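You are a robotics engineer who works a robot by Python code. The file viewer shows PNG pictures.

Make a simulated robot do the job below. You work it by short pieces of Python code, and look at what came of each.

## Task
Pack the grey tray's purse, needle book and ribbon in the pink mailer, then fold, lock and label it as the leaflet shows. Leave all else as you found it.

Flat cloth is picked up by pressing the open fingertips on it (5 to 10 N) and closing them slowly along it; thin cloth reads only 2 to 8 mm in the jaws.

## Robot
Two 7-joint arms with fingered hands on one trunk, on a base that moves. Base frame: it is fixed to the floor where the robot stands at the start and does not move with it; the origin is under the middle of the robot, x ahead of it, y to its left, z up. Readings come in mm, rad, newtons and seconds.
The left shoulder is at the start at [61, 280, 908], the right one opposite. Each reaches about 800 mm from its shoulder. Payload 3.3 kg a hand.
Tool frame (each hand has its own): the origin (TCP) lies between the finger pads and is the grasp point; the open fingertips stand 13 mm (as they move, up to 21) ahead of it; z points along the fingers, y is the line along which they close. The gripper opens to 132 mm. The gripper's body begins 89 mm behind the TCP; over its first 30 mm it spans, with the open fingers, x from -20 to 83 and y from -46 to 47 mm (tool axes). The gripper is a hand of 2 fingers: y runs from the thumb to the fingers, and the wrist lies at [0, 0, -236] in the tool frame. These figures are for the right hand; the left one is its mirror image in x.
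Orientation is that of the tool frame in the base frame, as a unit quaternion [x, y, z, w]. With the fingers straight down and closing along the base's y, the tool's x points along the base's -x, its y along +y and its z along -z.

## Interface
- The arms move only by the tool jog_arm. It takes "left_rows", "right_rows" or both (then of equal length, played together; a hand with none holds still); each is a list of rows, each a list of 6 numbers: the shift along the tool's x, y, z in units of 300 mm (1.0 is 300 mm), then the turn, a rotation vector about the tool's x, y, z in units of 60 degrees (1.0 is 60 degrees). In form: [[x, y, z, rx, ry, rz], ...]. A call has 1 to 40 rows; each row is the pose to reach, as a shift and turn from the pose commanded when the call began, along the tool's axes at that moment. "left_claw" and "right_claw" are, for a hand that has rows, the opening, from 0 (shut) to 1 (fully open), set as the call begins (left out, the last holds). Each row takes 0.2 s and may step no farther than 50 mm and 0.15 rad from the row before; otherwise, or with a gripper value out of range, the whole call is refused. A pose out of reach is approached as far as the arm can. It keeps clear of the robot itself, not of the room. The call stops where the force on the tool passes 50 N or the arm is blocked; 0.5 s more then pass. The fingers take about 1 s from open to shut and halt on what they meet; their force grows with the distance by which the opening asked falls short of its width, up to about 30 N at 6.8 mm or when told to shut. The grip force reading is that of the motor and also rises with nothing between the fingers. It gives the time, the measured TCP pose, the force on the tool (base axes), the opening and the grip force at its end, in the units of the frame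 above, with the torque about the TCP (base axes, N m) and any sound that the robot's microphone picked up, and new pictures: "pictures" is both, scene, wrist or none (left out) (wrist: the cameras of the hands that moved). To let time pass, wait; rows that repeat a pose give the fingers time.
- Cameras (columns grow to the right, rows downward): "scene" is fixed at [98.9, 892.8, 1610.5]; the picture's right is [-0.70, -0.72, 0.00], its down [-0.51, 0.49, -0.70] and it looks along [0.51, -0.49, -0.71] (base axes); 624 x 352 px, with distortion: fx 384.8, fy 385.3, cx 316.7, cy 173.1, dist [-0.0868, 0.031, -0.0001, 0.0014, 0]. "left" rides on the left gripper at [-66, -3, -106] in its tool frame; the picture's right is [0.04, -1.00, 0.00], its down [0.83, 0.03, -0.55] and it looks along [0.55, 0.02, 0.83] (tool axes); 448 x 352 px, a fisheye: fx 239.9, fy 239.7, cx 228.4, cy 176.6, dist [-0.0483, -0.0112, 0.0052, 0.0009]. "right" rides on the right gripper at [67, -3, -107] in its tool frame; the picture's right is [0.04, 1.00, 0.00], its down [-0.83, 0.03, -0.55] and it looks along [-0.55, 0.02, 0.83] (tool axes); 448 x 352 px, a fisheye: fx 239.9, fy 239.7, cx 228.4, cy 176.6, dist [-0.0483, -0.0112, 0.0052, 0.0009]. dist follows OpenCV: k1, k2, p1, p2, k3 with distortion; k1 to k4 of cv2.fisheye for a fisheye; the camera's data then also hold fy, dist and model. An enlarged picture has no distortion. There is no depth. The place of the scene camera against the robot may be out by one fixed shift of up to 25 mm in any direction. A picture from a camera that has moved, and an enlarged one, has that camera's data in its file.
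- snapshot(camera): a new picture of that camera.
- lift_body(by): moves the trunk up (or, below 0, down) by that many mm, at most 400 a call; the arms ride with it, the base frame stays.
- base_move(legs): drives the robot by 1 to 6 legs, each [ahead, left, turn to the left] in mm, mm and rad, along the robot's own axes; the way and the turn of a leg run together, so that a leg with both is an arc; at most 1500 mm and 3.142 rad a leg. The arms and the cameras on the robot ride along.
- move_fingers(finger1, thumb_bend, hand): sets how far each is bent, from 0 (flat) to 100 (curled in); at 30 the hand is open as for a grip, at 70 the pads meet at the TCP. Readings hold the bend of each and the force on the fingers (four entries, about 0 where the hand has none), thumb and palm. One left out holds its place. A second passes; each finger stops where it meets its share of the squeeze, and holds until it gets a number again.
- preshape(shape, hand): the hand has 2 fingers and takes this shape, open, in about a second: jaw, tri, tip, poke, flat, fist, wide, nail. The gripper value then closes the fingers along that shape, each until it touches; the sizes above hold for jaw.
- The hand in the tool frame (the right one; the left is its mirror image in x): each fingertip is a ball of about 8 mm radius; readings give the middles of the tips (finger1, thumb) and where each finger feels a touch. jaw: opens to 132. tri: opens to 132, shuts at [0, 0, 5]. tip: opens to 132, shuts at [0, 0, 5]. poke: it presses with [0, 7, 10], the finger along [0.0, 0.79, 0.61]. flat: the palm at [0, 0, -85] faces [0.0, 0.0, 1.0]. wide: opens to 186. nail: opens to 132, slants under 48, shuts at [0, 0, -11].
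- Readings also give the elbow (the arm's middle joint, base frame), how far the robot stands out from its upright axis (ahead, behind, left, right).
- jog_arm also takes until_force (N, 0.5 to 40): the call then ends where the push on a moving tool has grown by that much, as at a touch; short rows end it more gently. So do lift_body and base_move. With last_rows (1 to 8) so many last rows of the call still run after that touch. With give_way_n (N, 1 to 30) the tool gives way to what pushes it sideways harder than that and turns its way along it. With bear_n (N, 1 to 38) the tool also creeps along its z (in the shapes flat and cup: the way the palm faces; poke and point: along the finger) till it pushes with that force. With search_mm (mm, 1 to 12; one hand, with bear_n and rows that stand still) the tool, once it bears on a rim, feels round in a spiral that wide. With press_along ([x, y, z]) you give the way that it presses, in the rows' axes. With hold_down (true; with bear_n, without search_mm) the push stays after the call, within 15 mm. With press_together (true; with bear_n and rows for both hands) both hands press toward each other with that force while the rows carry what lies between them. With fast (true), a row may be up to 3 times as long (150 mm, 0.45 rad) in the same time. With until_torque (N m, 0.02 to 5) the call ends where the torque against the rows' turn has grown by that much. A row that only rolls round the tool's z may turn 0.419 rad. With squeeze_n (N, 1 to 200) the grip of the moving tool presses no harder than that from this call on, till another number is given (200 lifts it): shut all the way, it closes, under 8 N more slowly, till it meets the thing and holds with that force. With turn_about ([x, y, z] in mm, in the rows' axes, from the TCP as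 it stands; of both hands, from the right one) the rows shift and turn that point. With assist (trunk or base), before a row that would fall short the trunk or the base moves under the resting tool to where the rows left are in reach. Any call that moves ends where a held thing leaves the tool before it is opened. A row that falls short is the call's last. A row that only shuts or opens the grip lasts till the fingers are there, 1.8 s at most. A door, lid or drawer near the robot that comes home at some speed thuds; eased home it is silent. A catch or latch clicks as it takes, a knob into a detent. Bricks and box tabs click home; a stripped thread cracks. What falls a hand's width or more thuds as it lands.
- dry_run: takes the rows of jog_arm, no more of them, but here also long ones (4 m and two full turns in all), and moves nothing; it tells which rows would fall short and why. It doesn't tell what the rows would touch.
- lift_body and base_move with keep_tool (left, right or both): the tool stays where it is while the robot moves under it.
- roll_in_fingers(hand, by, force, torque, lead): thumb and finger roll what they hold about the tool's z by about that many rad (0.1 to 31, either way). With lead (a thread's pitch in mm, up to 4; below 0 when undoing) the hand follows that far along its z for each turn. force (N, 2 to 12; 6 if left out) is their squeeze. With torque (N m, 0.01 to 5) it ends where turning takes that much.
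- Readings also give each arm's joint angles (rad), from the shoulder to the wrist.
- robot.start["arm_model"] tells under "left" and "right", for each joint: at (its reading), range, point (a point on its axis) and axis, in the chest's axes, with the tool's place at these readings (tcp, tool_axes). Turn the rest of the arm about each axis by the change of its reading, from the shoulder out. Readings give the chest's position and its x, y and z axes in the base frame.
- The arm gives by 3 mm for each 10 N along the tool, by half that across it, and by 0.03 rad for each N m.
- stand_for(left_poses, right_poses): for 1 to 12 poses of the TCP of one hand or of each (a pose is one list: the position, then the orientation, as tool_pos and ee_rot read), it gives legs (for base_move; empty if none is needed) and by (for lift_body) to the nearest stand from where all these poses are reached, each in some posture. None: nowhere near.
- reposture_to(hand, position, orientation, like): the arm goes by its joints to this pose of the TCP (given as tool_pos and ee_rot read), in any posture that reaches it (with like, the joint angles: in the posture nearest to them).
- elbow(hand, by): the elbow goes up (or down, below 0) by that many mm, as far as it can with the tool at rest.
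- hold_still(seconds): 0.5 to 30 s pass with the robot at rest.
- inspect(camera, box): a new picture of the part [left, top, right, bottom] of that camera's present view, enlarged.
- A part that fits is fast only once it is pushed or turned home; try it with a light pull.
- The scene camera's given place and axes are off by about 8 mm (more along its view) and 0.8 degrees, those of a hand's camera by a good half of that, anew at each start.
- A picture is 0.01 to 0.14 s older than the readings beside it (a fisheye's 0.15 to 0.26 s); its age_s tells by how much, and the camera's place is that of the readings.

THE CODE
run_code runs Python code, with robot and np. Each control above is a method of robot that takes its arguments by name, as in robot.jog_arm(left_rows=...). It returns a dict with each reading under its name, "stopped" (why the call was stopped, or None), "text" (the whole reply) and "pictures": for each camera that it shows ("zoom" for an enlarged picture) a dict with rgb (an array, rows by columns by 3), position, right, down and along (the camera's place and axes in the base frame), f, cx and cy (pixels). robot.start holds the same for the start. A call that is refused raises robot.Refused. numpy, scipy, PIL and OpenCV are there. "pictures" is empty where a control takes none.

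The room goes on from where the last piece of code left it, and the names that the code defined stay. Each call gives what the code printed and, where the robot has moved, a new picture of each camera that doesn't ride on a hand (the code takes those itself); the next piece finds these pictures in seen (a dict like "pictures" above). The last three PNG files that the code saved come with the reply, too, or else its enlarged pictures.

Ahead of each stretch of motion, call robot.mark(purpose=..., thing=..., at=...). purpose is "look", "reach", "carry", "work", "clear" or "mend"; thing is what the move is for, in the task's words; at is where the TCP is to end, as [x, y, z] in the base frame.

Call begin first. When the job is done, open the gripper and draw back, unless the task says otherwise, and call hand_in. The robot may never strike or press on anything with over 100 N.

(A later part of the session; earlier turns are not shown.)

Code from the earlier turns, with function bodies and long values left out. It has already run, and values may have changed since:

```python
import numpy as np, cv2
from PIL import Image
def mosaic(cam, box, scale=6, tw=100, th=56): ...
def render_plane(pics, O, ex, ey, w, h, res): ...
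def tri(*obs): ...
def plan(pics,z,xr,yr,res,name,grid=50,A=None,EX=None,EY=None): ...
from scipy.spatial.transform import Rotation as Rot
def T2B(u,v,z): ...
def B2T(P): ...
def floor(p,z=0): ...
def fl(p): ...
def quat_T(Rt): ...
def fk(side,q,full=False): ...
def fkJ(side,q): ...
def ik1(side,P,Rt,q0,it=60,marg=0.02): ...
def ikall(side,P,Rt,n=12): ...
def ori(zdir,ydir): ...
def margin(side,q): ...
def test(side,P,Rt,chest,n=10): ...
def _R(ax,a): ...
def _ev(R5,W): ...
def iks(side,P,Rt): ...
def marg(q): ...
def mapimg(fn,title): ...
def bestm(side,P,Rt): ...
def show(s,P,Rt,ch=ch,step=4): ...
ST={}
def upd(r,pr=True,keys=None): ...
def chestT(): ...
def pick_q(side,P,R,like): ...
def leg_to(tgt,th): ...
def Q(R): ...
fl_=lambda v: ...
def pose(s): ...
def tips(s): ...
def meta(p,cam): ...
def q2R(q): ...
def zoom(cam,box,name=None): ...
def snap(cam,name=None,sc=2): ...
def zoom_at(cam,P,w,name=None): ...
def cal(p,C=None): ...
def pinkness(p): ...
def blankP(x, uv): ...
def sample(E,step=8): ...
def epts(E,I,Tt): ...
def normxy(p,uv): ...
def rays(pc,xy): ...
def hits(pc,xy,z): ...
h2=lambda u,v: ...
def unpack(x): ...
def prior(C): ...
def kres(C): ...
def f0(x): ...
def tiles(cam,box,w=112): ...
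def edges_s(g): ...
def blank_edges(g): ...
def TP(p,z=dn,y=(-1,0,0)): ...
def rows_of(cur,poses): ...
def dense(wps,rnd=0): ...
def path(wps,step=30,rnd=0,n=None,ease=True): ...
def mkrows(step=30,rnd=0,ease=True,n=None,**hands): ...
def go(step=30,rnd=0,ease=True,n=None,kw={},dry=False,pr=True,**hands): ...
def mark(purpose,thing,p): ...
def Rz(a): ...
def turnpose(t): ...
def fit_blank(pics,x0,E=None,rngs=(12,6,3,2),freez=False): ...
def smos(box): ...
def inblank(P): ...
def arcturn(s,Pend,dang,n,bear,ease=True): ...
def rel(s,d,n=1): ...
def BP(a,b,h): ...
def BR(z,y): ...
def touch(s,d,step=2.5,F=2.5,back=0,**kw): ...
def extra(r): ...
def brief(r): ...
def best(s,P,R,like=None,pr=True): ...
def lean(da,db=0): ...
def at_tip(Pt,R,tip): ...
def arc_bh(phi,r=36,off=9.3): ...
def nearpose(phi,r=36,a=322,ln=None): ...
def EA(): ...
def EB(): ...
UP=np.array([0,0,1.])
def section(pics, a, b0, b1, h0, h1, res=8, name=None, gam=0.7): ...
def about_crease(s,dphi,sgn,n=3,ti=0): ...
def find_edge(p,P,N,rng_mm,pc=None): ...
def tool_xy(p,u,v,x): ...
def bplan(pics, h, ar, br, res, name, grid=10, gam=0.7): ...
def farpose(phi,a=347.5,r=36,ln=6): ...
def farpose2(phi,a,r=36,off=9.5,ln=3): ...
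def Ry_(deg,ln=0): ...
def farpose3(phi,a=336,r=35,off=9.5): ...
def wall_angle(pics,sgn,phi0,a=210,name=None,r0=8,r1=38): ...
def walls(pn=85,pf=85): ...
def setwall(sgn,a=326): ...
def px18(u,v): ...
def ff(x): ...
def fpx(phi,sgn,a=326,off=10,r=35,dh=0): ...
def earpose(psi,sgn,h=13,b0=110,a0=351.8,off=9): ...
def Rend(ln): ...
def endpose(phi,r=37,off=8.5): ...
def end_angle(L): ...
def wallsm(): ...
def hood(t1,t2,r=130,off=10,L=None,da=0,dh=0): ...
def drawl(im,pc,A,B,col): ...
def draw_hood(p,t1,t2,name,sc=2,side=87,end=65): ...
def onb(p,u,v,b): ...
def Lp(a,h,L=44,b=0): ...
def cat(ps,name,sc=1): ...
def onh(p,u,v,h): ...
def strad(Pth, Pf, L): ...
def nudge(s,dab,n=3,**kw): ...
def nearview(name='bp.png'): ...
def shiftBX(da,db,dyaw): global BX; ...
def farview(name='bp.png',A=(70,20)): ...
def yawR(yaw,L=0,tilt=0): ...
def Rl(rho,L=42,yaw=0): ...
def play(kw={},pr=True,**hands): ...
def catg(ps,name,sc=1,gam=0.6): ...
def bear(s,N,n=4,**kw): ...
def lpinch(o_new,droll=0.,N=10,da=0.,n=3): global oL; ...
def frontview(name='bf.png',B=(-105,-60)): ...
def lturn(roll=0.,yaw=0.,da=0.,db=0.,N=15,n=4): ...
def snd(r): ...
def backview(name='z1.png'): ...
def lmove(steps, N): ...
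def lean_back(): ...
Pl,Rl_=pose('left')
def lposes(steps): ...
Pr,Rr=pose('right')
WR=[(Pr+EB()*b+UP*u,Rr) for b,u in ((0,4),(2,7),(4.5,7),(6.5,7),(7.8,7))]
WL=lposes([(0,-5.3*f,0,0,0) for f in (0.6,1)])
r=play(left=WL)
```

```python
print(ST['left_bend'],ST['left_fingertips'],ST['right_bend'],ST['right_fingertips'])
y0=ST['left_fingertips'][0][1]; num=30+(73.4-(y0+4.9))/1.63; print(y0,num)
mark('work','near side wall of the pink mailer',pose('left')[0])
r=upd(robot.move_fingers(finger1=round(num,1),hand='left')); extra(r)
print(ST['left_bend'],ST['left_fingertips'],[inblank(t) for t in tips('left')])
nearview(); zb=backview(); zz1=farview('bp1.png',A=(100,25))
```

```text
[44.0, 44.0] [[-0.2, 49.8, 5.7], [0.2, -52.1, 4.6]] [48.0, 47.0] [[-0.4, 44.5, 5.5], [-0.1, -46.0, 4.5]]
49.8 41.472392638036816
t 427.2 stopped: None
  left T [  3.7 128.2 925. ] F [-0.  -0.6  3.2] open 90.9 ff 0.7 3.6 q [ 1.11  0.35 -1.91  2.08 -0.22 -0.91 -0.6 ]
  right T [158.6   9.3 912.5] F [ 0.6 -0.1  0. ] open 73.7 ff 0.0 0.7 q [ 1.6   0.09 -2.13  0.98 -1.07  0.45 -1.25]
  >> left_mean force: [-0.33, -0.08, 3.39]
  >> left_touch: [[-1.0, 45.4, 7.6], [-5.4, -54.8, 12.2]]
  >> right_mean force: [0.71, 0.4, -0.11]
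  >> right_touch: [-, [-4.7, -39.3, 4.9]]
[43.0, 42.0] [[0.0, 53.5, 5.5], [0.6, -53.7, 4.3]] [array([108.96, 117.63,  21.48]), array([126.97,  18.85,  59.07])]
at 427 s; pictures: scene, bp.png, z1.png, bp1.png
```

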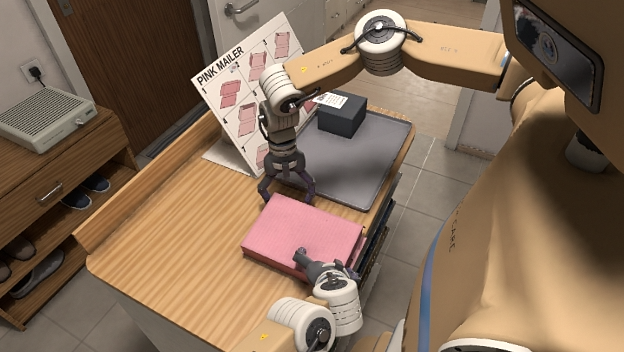

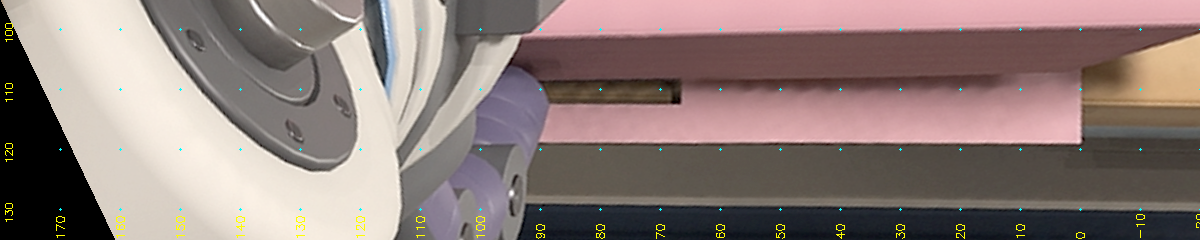

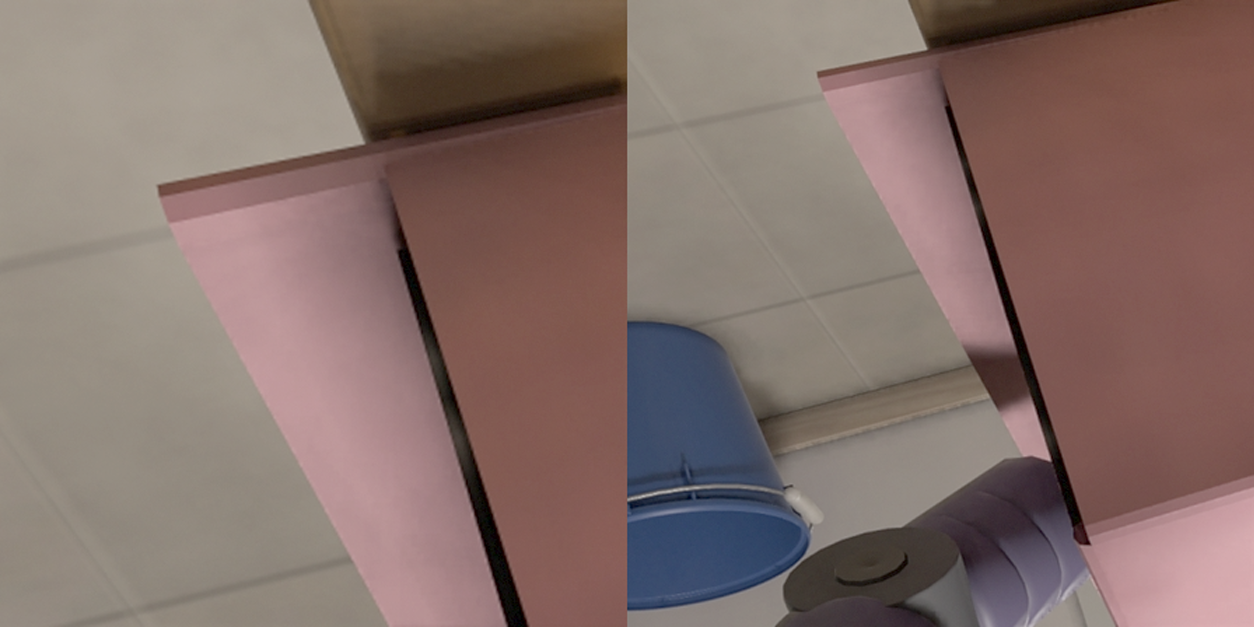

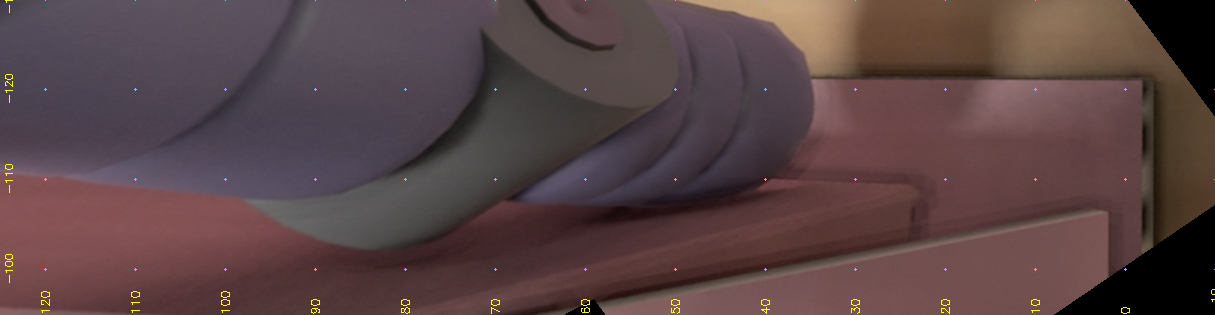

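```python
Pr,Rr=pose('right'); Pl,Rl_=pose('left')
fs=(0.3,0.6,0.85,1)
WR=[(Pr-UP*8*f,Rr) for f in fs]
WL=[(Pl-UP*5.5*f-EA()*2*f,Rl_) for f in fs]
mark('work','hood of the pink mailer',WL[-1])
r=play(left=WL,right=WR); snd(r); print(ST['left_bend'],ST['left_fingertips'])
nearview(); zb=backview(); zz1=farview('bp1.png',A=(100,25))
```

```text
t 428.8 stopped: stopped in row 4 (left hand): the held thing left the tool; the commanded pose is now the measured one
  left T [  3.1 127.1 921.6] F [-1.   1.1  3.3] open 93.9 ff 0.3 2.9 q [ 1.09  0.35 -1.92  2.06 -0.18 -0.92 -0.64]
  right T [157.6  11.8 906.7] F [ 0.5 -0.8  0.8] open 72.9 ff 0.0 0.3 q [ 1.58  0.08 -2.13  0.96 -1.06  0.46 -1.25]
  >> left_touch: [-, [-5.5, -54.7, 10.9]]
tips R [array([-21.83, -45.06,  20.31]), array([  29.21, -118.47,   20.36])] L [array([106.69, 120.36,  16.23]), array([125.88,  19.64,  56.12])]
SOUND: []
[41.0, 41.0] [[0.1, 56.3, 6.3], [0.6, -53.7, 4.3]]
at 429 s; pictures: scene, bp.png, z1.png, bp1.png
```

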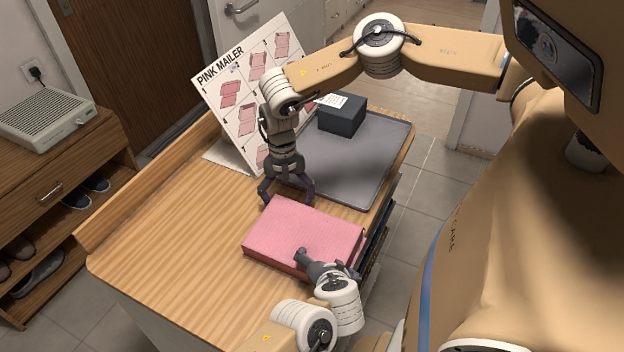

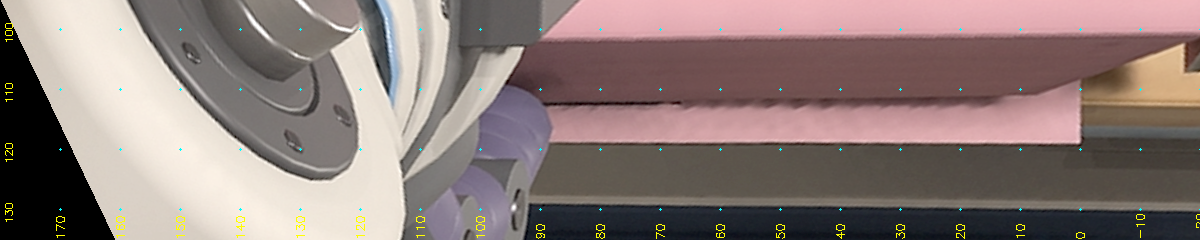

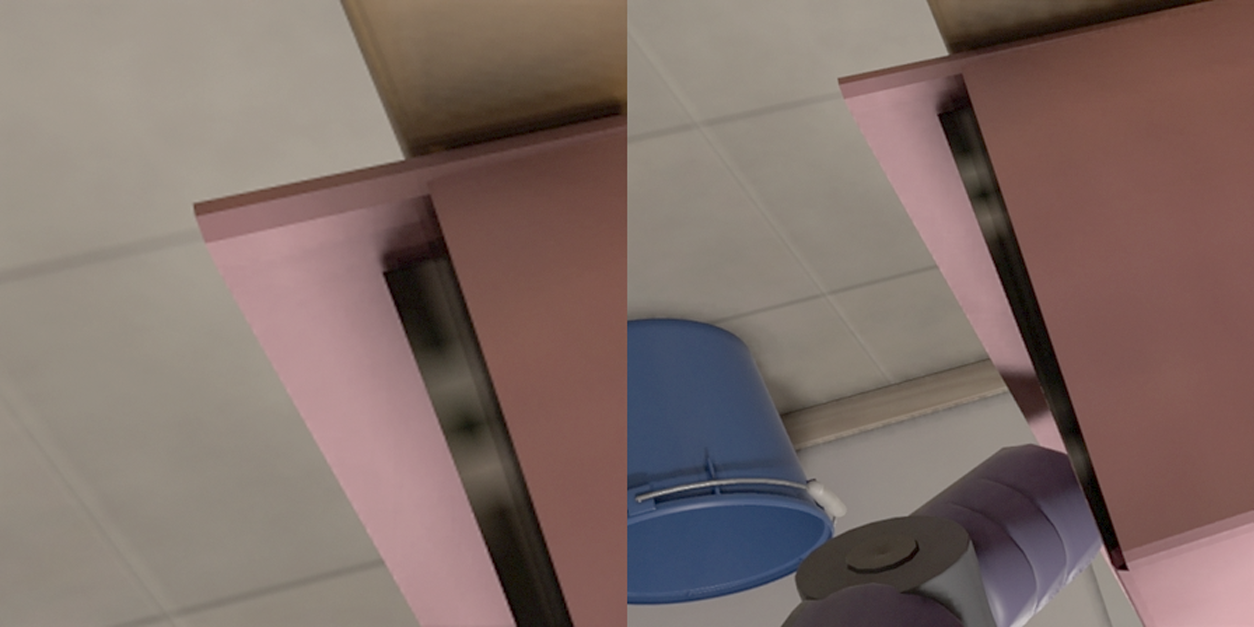

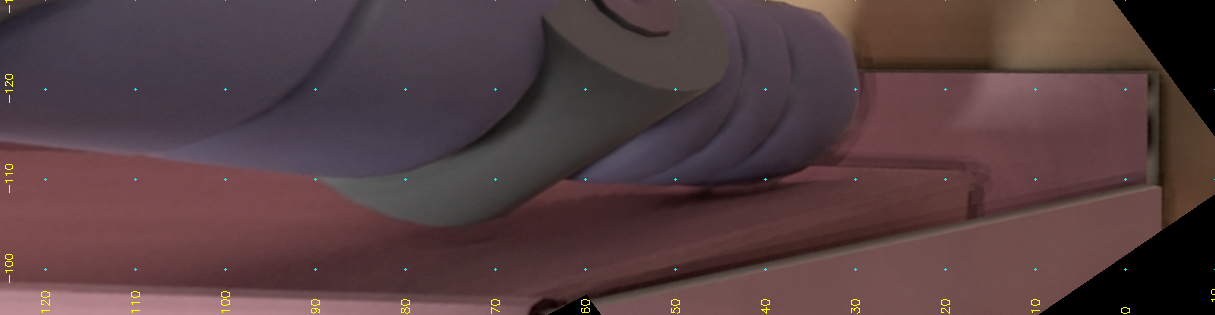

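```python
Pr,Rr=pose('right')
WL=lposes([(0,2.5*f,-1.0*f,0,0) for f in (0.5,1,1,1,1,1,1)])
WR=[(Pr+EA()*a+EB()*b+UP*u,Rr) for a,b,u in ((3,-0.8,1),(7,-0.8,1.3),(11,-0.8,1.5),(14.5,-0.8,1.5),(17.5,-0.8,1.5),(20,-0.8,1.5),(21.5,-0.8,1.5))]
mark('work','front wall of the pink mailer',WR[-1])
r=play(left=WL,right=WR); snd(r); print(ST['left_bend'],ST['left_fingertips'])
zb=backview(); zz1=farview('bp1.png',A=(100,25)); zf=frontview()
```

```text
finger1 to [101.31 119.43  16.23]
t 430.7 stopped: None
  left T [  5.3 123.2 922.8] F [-1.3  2.2  4.3] open 92.5 ff 0.8 3.9 q [ 1.07  0.33 -1.92  2.06 -0.17 -0.97 -0.62]
  right T [158.4  32.5 907.9] F [ 1.2 -3.9 -0.5] open 76.9 ff 2.2 0.3 q [ 1.58  0.02 -2.14  0.91 -1.07  0.47 -1.24]
  >> left_touch: [[-0.3, 48.2, 9.0], [-4.7, -54.2, 10.9]]
  >> right_touch: [[-5.0, 41.7, 6.2], [-5.4, -38.8, 5.8]]
tips R [array([ -2.49, -45.38,  21.61]), array([  50.18, -120.68,   20.38])] L [array([100.57, 114.8 ,  18.96]), array([124.49,  17.8 ,  57.31])]
SOUND: []
[42.0, 42.0] [[0.7, 53.3, 6.2], [0.6, -53.7, 4.3]]
at 431 s; pictures: scene, z1.png, bp1.png, bf.png
```

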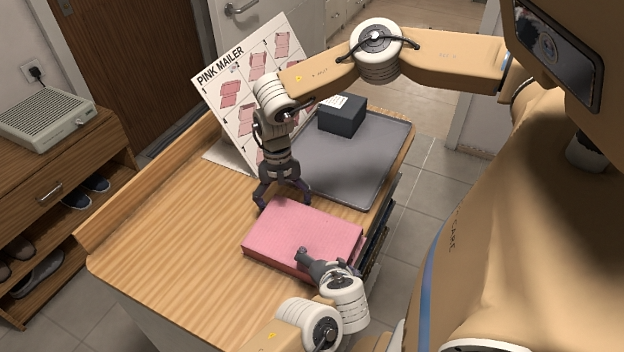

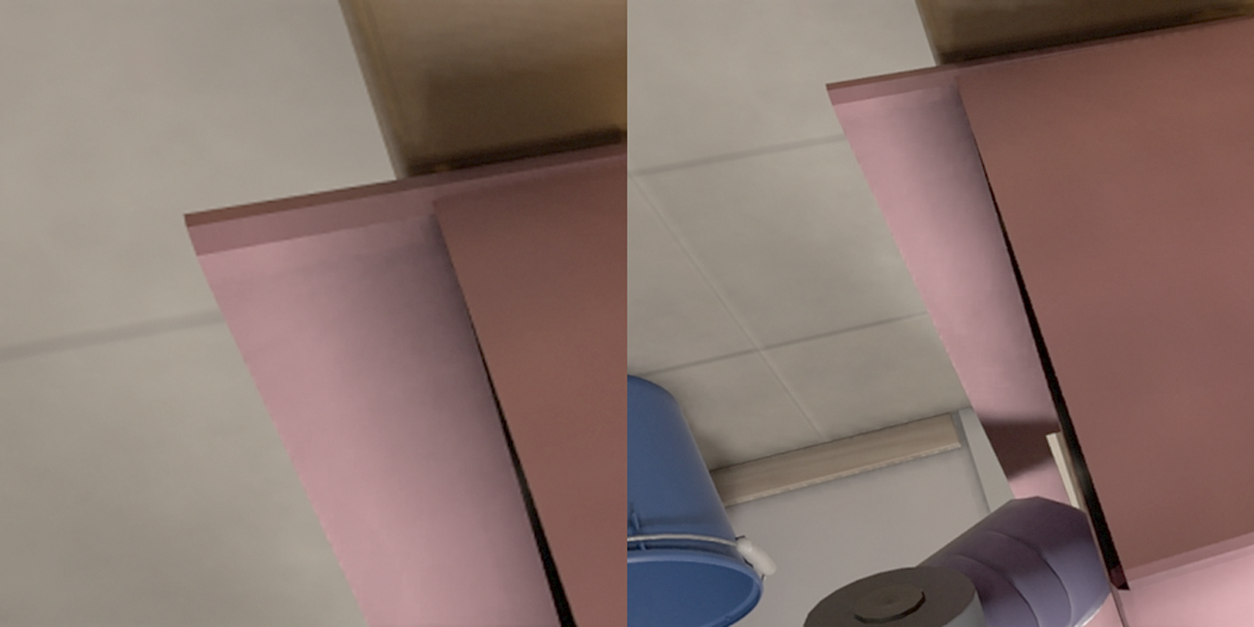

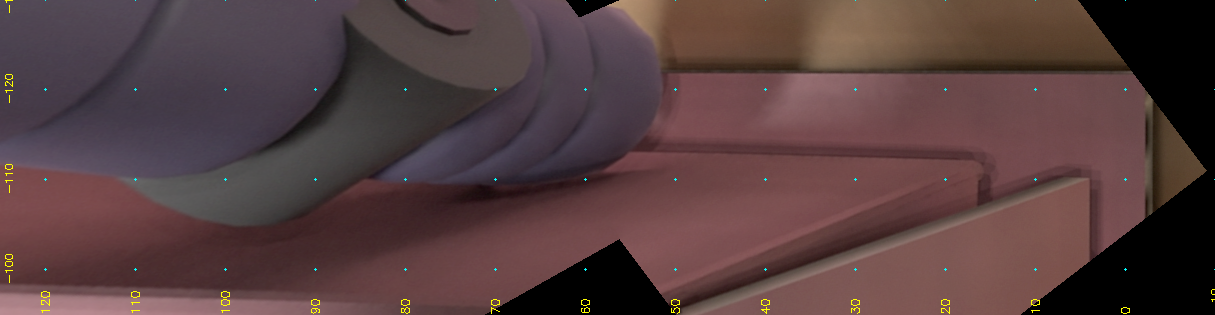

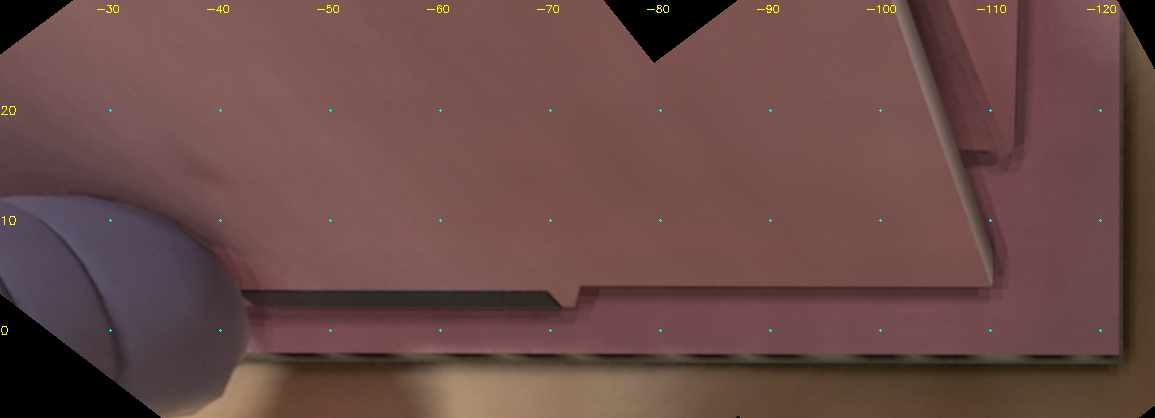

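```python
mark('work','side walls of the pink mailer',pose('right')[0])
try:
    r=upd(robot.move_fingers(hand='right')); extra(r)
    print(ST['right_bend'],ST['right_fingertips'],ST['left_bend'],ST['left_fingertips'])
except robot.Refused as e: print('refused',e)
```

```text
refused name a hand and at least one of finger1, thumb_bend, and nothing else
at 431 s; pictures: none, as the robot has not moved
```

```python
print(ST['right_bend'],ST['right_fingertips'])
r=upd(robot.move_fingers(finger1=47,hand='right')); extra(r)
print(ST['right_bend'],ST['right_fingertips'],ST['left_bend'],ST['left_fingertips'])
zf=frontview('bf0.png')
Pr,Rr=pose('right')
WL=lposes([(0,-3.5*f,0,0,0) for f in (0.5,1)])
WR=[(Pr+EA()*a,Rr) for a in (1.5,2.5)]
mark('work','front wall of the pink mailer',WR[-1])
r=play(left=WL,right=WR); snd(r); print(ST['right_bend'],ST['right_fingertips'],ST['left_bend'],ST['left_fingertips'])
zb=backview(); zz1=farview('bp1.png',A=(100,25)); zf=frontview()
```

```text
[47.0, 47.0] [[0.2, 45.9, 5.3], [0.4, -46.0, 5.3]]
t 431.6 stopped: None
  left T [  5.3 123.3 922.8] F [-1.9  2.4  2.5] open 92.5 ff 0.7 3.9 q [ 1.07  0.33 -1.92  2.06 -0.17 -0.97 -0.62]
  right T [158.5  32.6 908. ] F [ 1.7 -2.1 -0.2] open 76.9 ff 1.8 0.6 q [ 1.58  0.02 -2.14  0.91 -1.07  0.47 -1.24]
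  >> left_mean force: [-2.04, 1.72, 3.64]
  >> left_touch: [[-0.2, 47.9, 9.0], [-5.1, -54.8, 10.3]]
  >> right_mean force: [1.75, -1.76, -0.17]
  >> right_touch: [[-4.8, 42.4, 7.1], [-2.7, -38.7, 6.1]]
[47.0, 47.0] [[0.2, 45.9, 5.3], [0.4, -46.0, 5.3]] [42.0, 43.0] [[0.7, 53.3, 6.2], [0.6, -53.7, 4.3]]
finger1 to [106.63 116.05  18.96]
t 432.7 stopped: stopped in row 2 (left hand): the held thing left the tool; the commanded pose is now the measured one
  left T [  4.3 126.  921.3] F [-0.4  1.4  2. ] open 93.1 ff 0.1 2.0 q [ 1.1   0.35 -1.92  2.06 -0.2  -0.91 -0.63]
  right T [158.8  33.5 908.2] F [-0.5 -1.4  1.1] open 76.8 ff 1.3 0.2 q [ 1.58  0.01 -2.14  0.9  -1.07  0.48 -1.24]
  >> left_touch: [-, [-4.4, -52.9, 10.9]]
  >> right_touch: [[-5.4, 43.1, 7.1], -]
tips R [array([ -1.51, -45.85,  22.  ]), array([  50.8 , -119.83,   21.69])] L [array([106.9 , 117.96,  16.39]), array([124.45,  18.42,  55.88])]
SOUND: []
[47.0, 47.0] [[0.2, 45.9, 5.3], [-0.2, -44.7, 4.3]] [41.0, 43.0] [[-0.4, 54.8, 5.8], [0.6, -53.7, 4.3]]
at 433 s; pictures: scene, z1.png, bp1.png, bf.png
```

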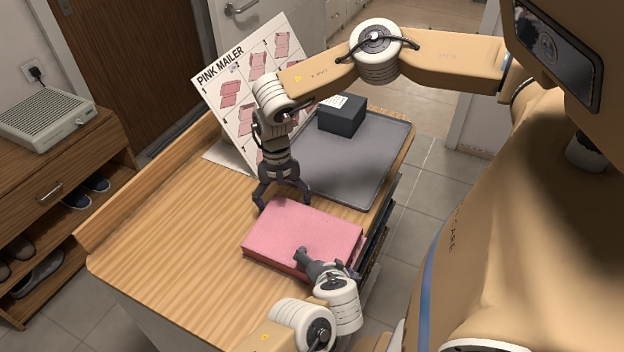

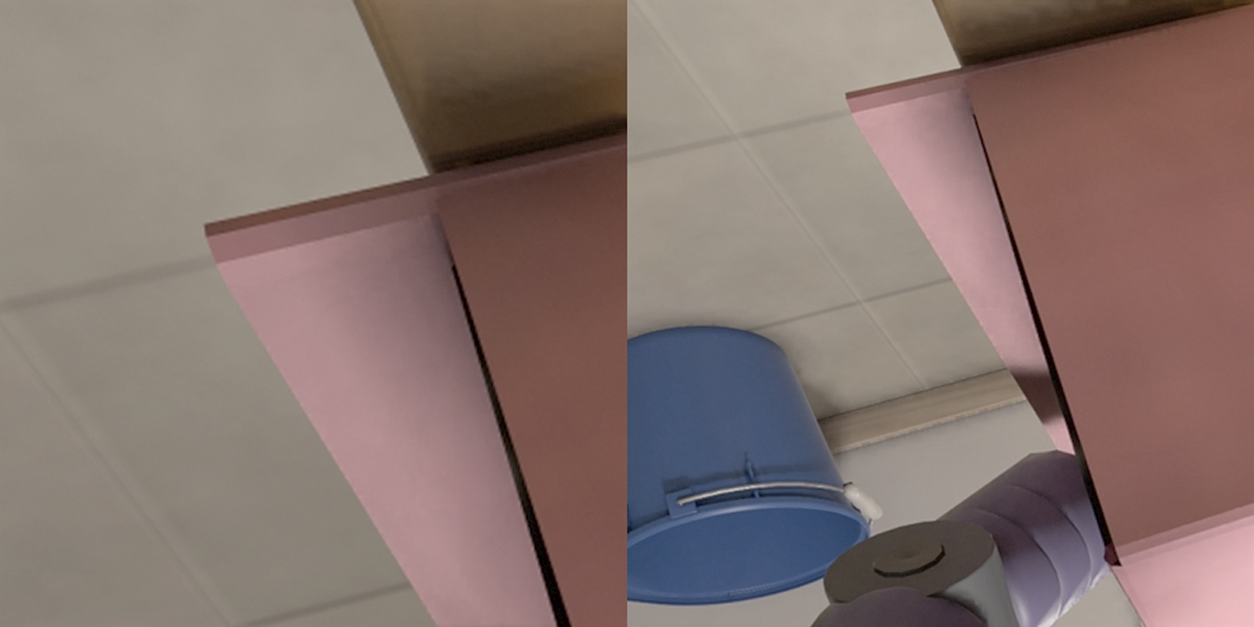

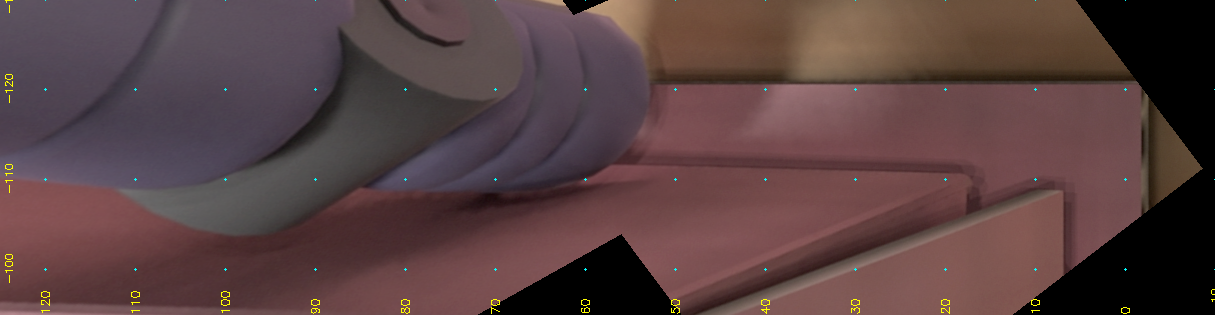

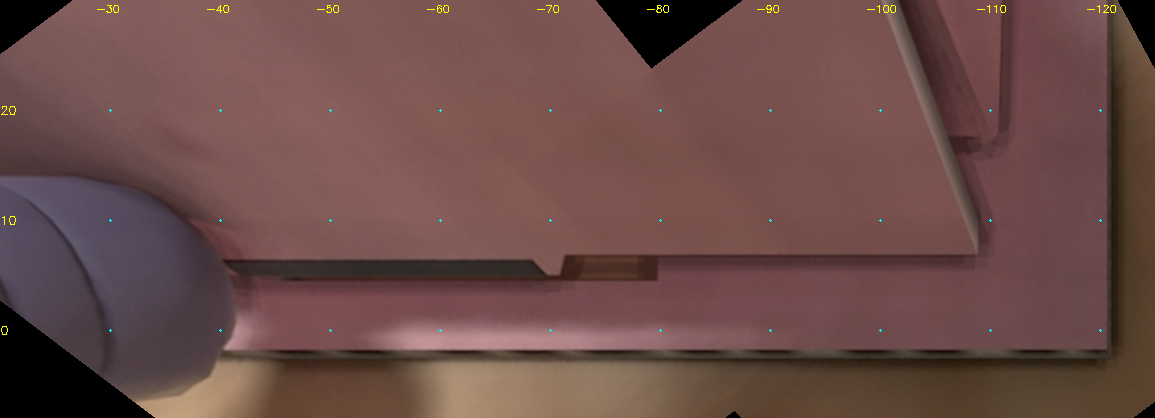

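```python
Pr,Rr=pose('right')
fs=(0.35,0.7,1)
WL=lposes([(0,-1.5*f,-1.0*f,0,-2.6*f) for f in fs])
WR=[(Pr+EA()*3.8*f-UP*4.5*f,Rr) for f in fs]
mark('work','hood of the pink mailer',WL[-1])
r=play(left=WL,right=WR); snd(r); print(ST['right_bend'],ST['right_fingertips'],ST['left_bend'],ST['left_fingertips'])
zb=backview(); nearview(); zz1=farview('bp1.png',A=(100,25)); zf=frontview()
Image.fromarray(np.vstack([np.array(Image.open('bp.png'))[:,:1200],np.array(Image.open('bp1.png'))[:,:1200]])).save('both.png'); Image.open('z1.png').save('z1b.png')
```

```text
finger1 to [108.51 118.39  13.79]
t 433.8 stopped: None
  left T [  3.7 127.5 921.2] F [-0.6 -0.1  3.2] open 93.1 ff 0.1 3.7 q [ 1.1   0.36 -1.92  2.06 -0.17 -0.88 -0.67]
  right T [159.1  37.2 903.6] F [ 1.3 -1.5  0.5] open 77.0 ff 1.3 0.4 q [ 1.56 -0.01 -2.15  0.87 -1.06  0.48 -1.24]
  >> left_touch: [-, [-5.4, -54.7, 10.8]]
  >> right_touch: [[-5.2, 42.7, 5.8], [-3.9, -39.2, 6.3]]
tips R [array([  1.65, -45.24,  18.51]), array([  54.61, -120.09,   17.13])] L [array([109.36, 118.65,  16.14]), array([124.85,  18.9 ,  55.97])]
SOUND: []
[47.0, 47.0] [[-0.1, 47.0, 4.2], [-0.2, -44.7, 4.3]] [41.0, 42.0] [[-0.4, 54.8, 5.8], [0.6, -53.7, 4.3]]
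at 434 s; pictures: scene, bf.png, both.png, z1b.png
```

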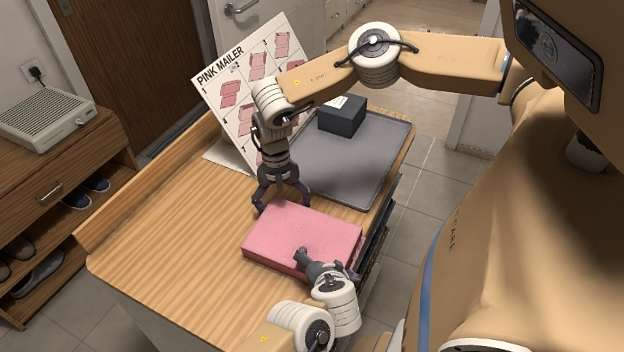

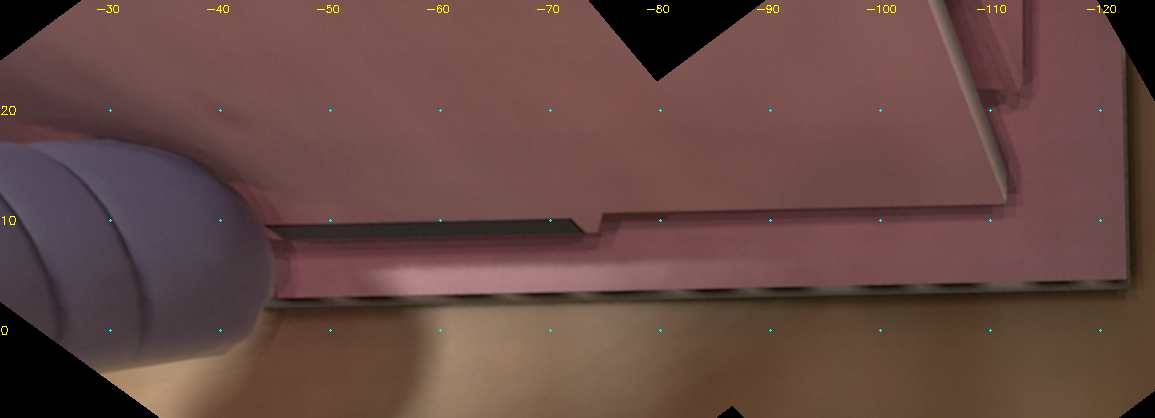

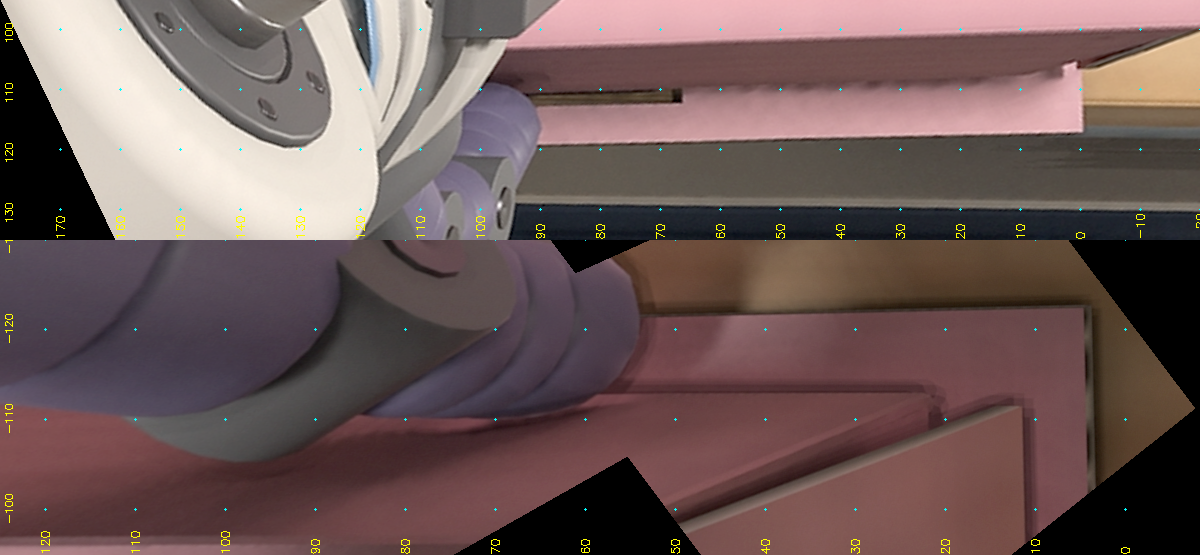

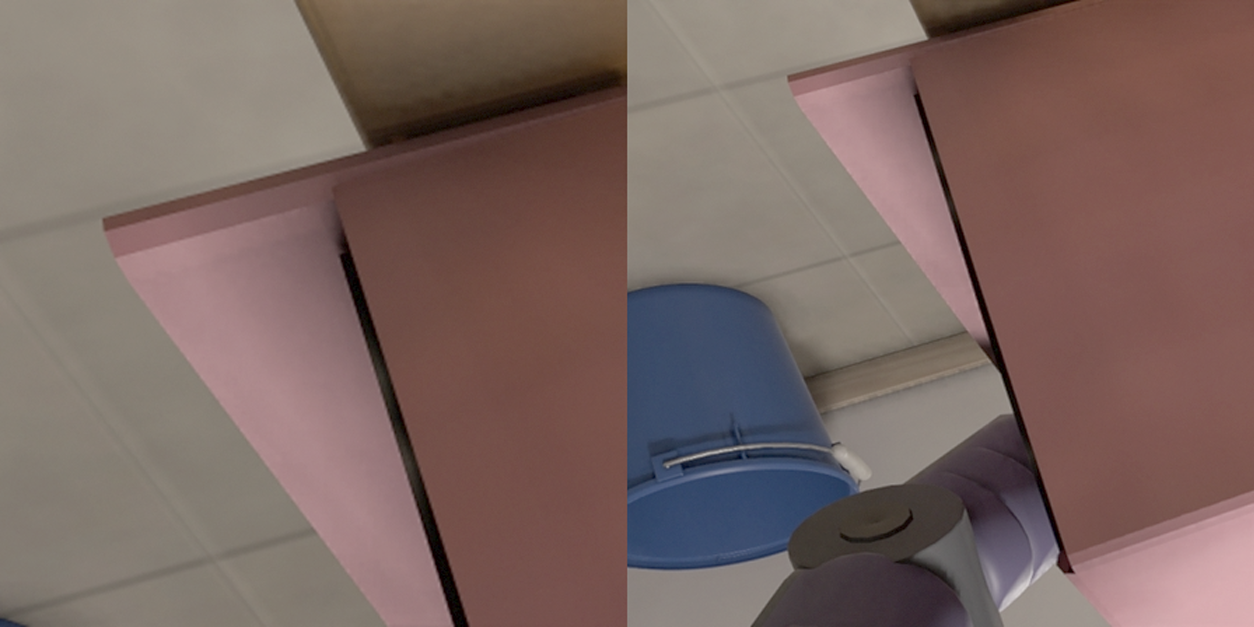

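```python
shiftBX(2.6,-1.6,1.25)
mark('work','lid of the pink mailer',pose('left')[0]-UP*4)
r=bear('left',12,n=6); snd(r)
def views():
    zb=backview(); nearview(); zz1=farview('bp1.png',A=(100,25)); zf=frontview()
    Image.fromarray(np.vstack([np.array(Image.open('bp.png'))[:,:1200],np.array(Image.open('bp1.png'))[:,:1200]])).save('both.png'); Image.open('z1.png').save('z1b.png')
views()
```

```text
BX [ 76.95  10.51 881.61] 92.02
t 435.5 stopped: None
  left T [  2.1 126.5 918.4] F [-2.3  0.1 10.1] open 94.4 ff 0.0 10.1 q [ 1.09  0.36 -1.94  2.05 -0.13 -0.87 -0.71]
  right T [159.5  36.  902.3] F [ 2.2 -0.8 -0.7] open 78.2 ff 1.0 0.9 q [ 1.56 -0.01 -2.15  0.87 -1.06  0.49 -1.24]
  >> left_mean force: [-1.72, -1.35, 8.77]
  >> left_still pressing with: 12
  >> left_touch: [-, [-5.3, -57.7, 11.1]]
  >> right_mean force: [1.29, -1.06, 0.22]
  >> right_touch: [[-5.0, 44.3, 9.3], [-3.6, -40.0, 5.9]]
  >> heard: click, click
tips R [array([ -3.1 , -41.99,  14.82]), array([  48.79, -121.47,   14.7 ])] L [array([108.75, 119.32,  12.83]), array([121.98,  19.31,  53.87])]
SOUND: ['heard: click, click']
at 436 s; pictures: scene, bf.png, both.png, z1b.png
```

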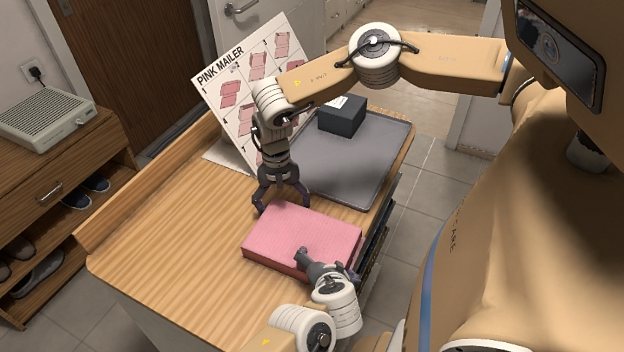

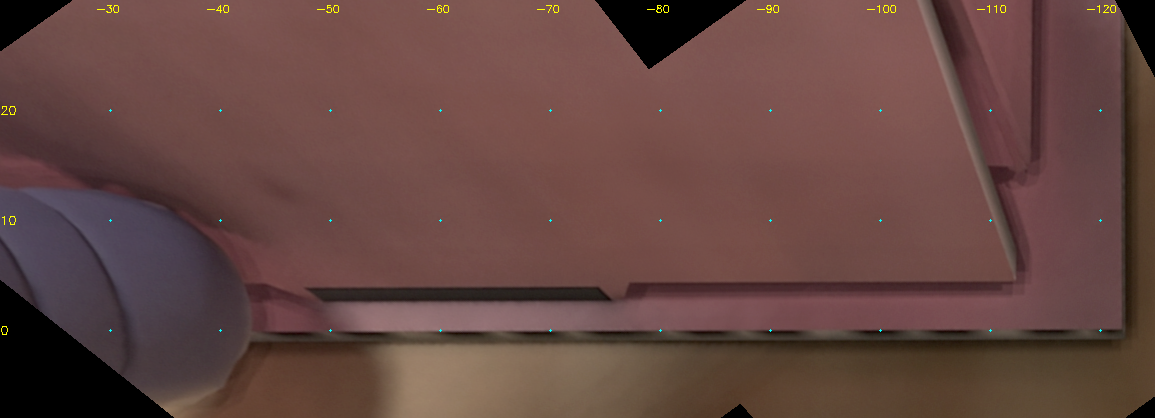

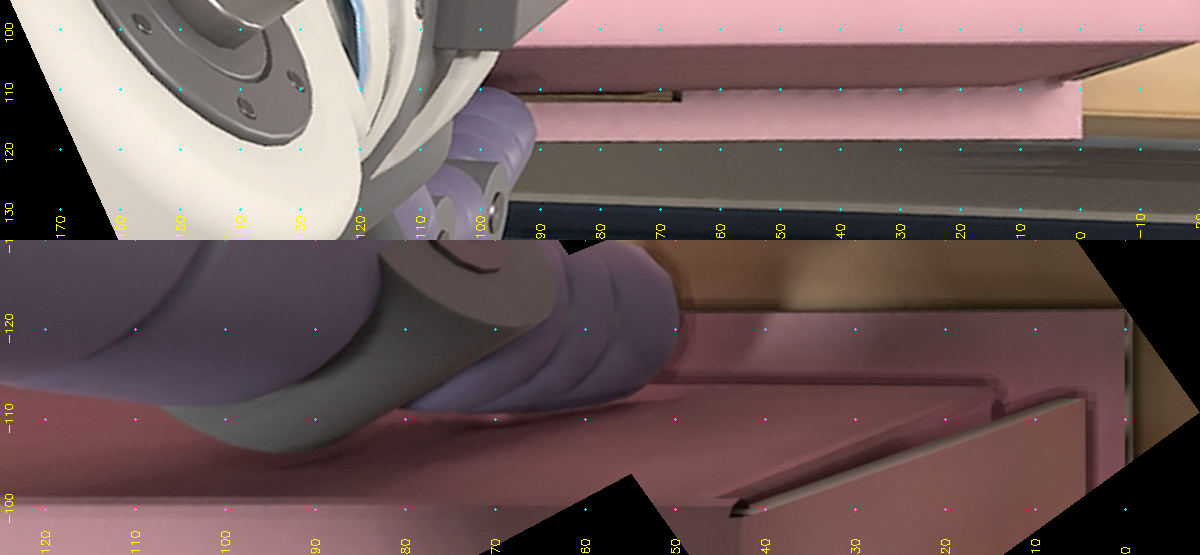

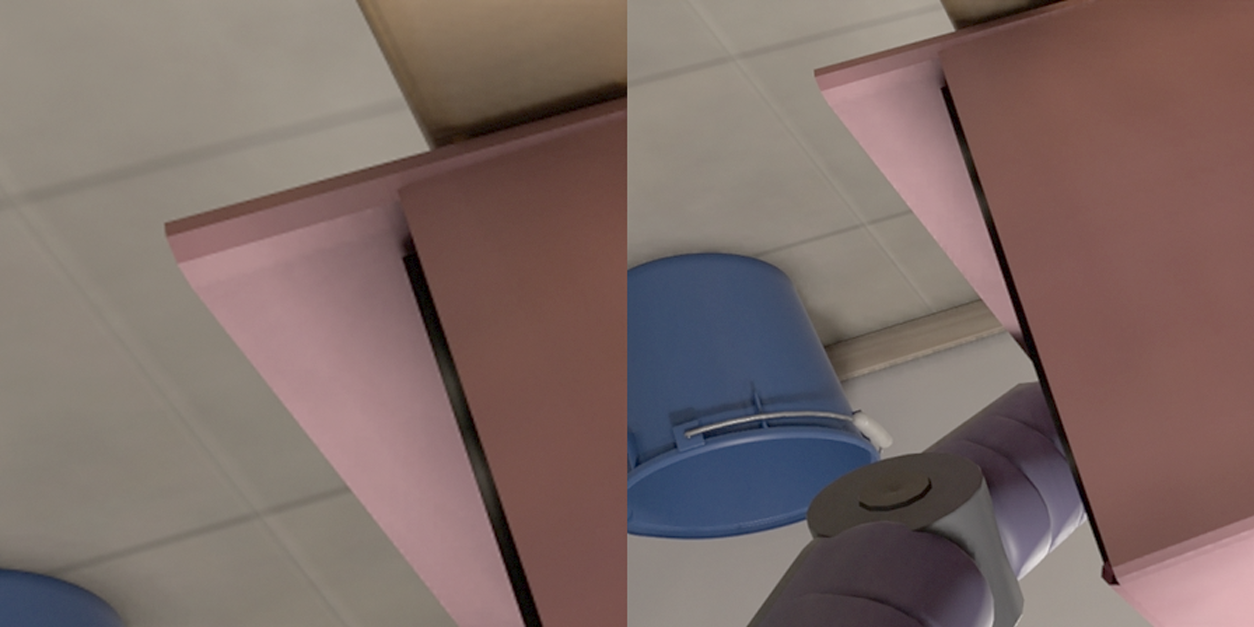

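```python
mark('work','front wall of the pink mailer',pose('right')[0]+EA()*6)
r=nudge('right',(6.5,-1.5,0.5),n=5,until_force=7); snd(r)
views()
```

```text
t 437.0 stopped: None
  left T [  2.4 126.2 917.2] F [-3.4  1.8 11.4] open 95.2 ff 0.1 10.9 q [ 1.08  0.36 -1.94  2.05 -0.12 -0.88 -0.72]
  right T [159.7  42.1 904.7] F [ 1.  -6.3  3.5] open 76.5 ff 6.6 1.1 q [ 1.56 -0.04 -2.17  0.83 -1.06  0.51 -1.24]
  >> left_still pressing with: 12
  >> left_touch: [-, [-4.9, -57.8, 10.8]]
  >> right_touch: [[-5.5, 41.6, 8.8], [-3.4, -39.6, 5.9]]
tips [array([  4.51, -45.9 ,  17.35]), array([  54.95, -121.77,   17.02])] [array([108.24, 118.89,  11.44]), array([121.75,  18.33,  52.62])]
SOUND: []
at 437 s; pictures: scene, bf.png, both.png, z1b.png
```

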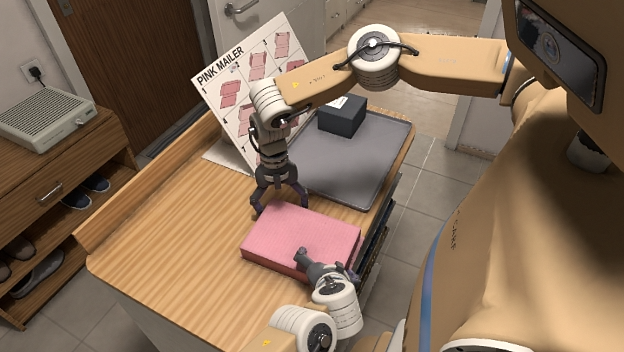

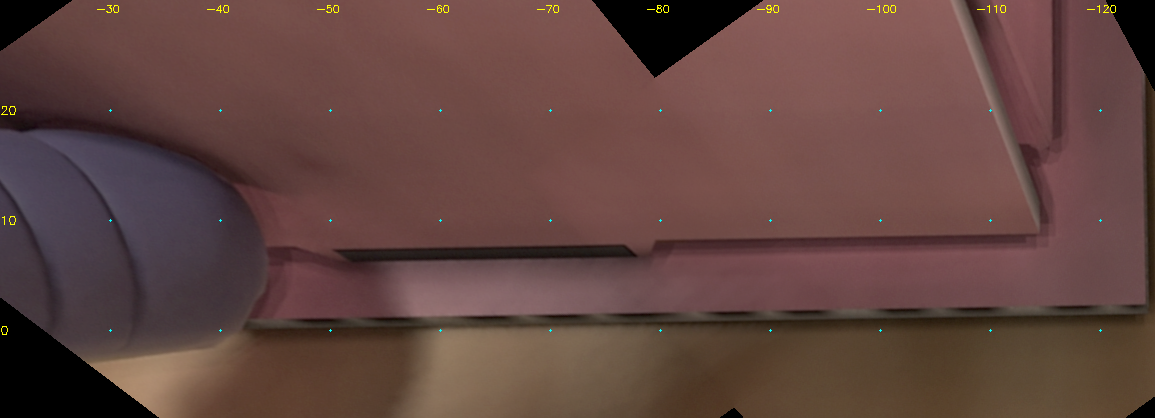

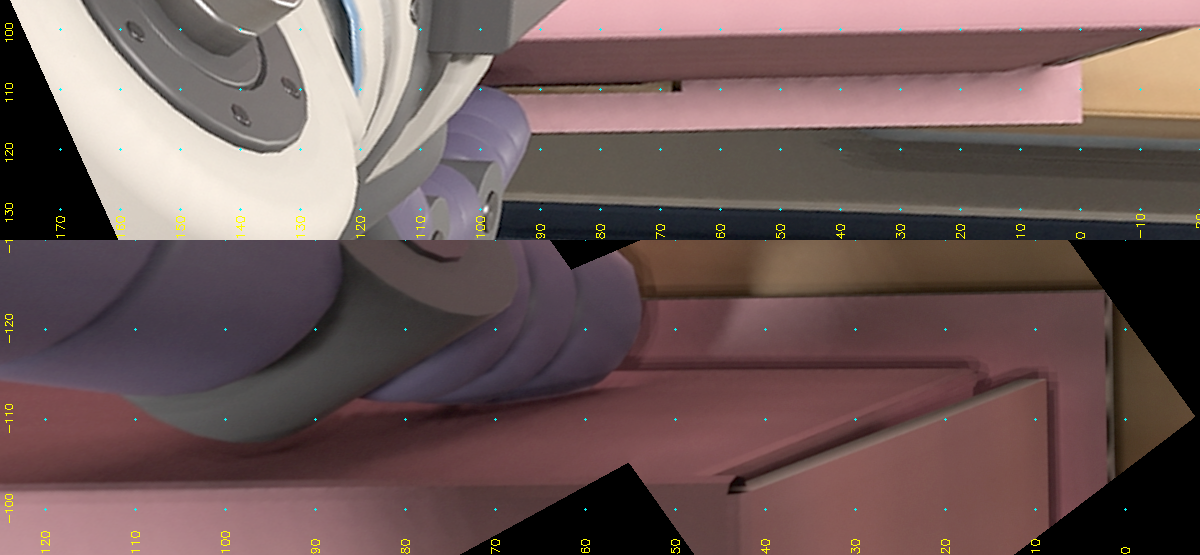

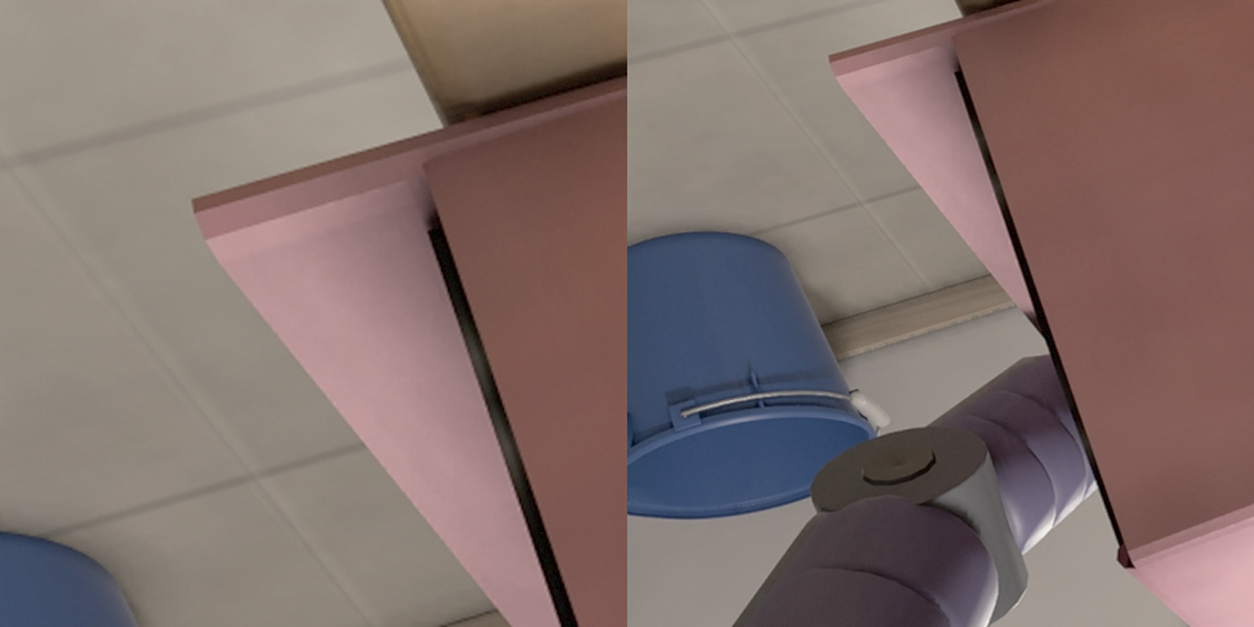

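```python
shiftBX(1.0,-2.9,1.0)
mark('work','front wall of the pink mailer',pose('right')[0]+EA()*2+UP*2)
r=nudge('right',(2.0,0.5,2.5),n=3,until_force=7); snd(r)
views()
```

```text
BX [ 79.81  11.61 881.61] 93.02
t 438.1 stopped: None
  left T [  4.6 125.9 917. ] F [-3.1 -0.8  9.3] open 95.6 ff 0.0 10.5 q [ 1.08  0.36 -1.94  2.05 -0.12 -0.88 -0.72]
  right T [158.3  45.  905.1] F [ 2.1 -0.7 -0.4] open 80.9 ff 0.2 2.2 q [ 1.56 -0.04 -2.15  0.85 -1.06  0.5  -1.23]
  >> left_still pressing with: 12
  >> left_touch: [-, [-4.6, -57.7, 10.7]]
  >> right_touch: [-, [-3.4, -41.0, 6.3]]
  >> heard: click, click
tips [array([  3.6 , -38.16,  19.95]), array([  56.06, -119.73,   17.86])] [array([108.89, 117.76,  11.32]), array([121.67,  16.12,  53.61])]
SOUND: ['heard: click, click']
at 438 s; pictures: scene, bf.png, both.png, z1b.png
```

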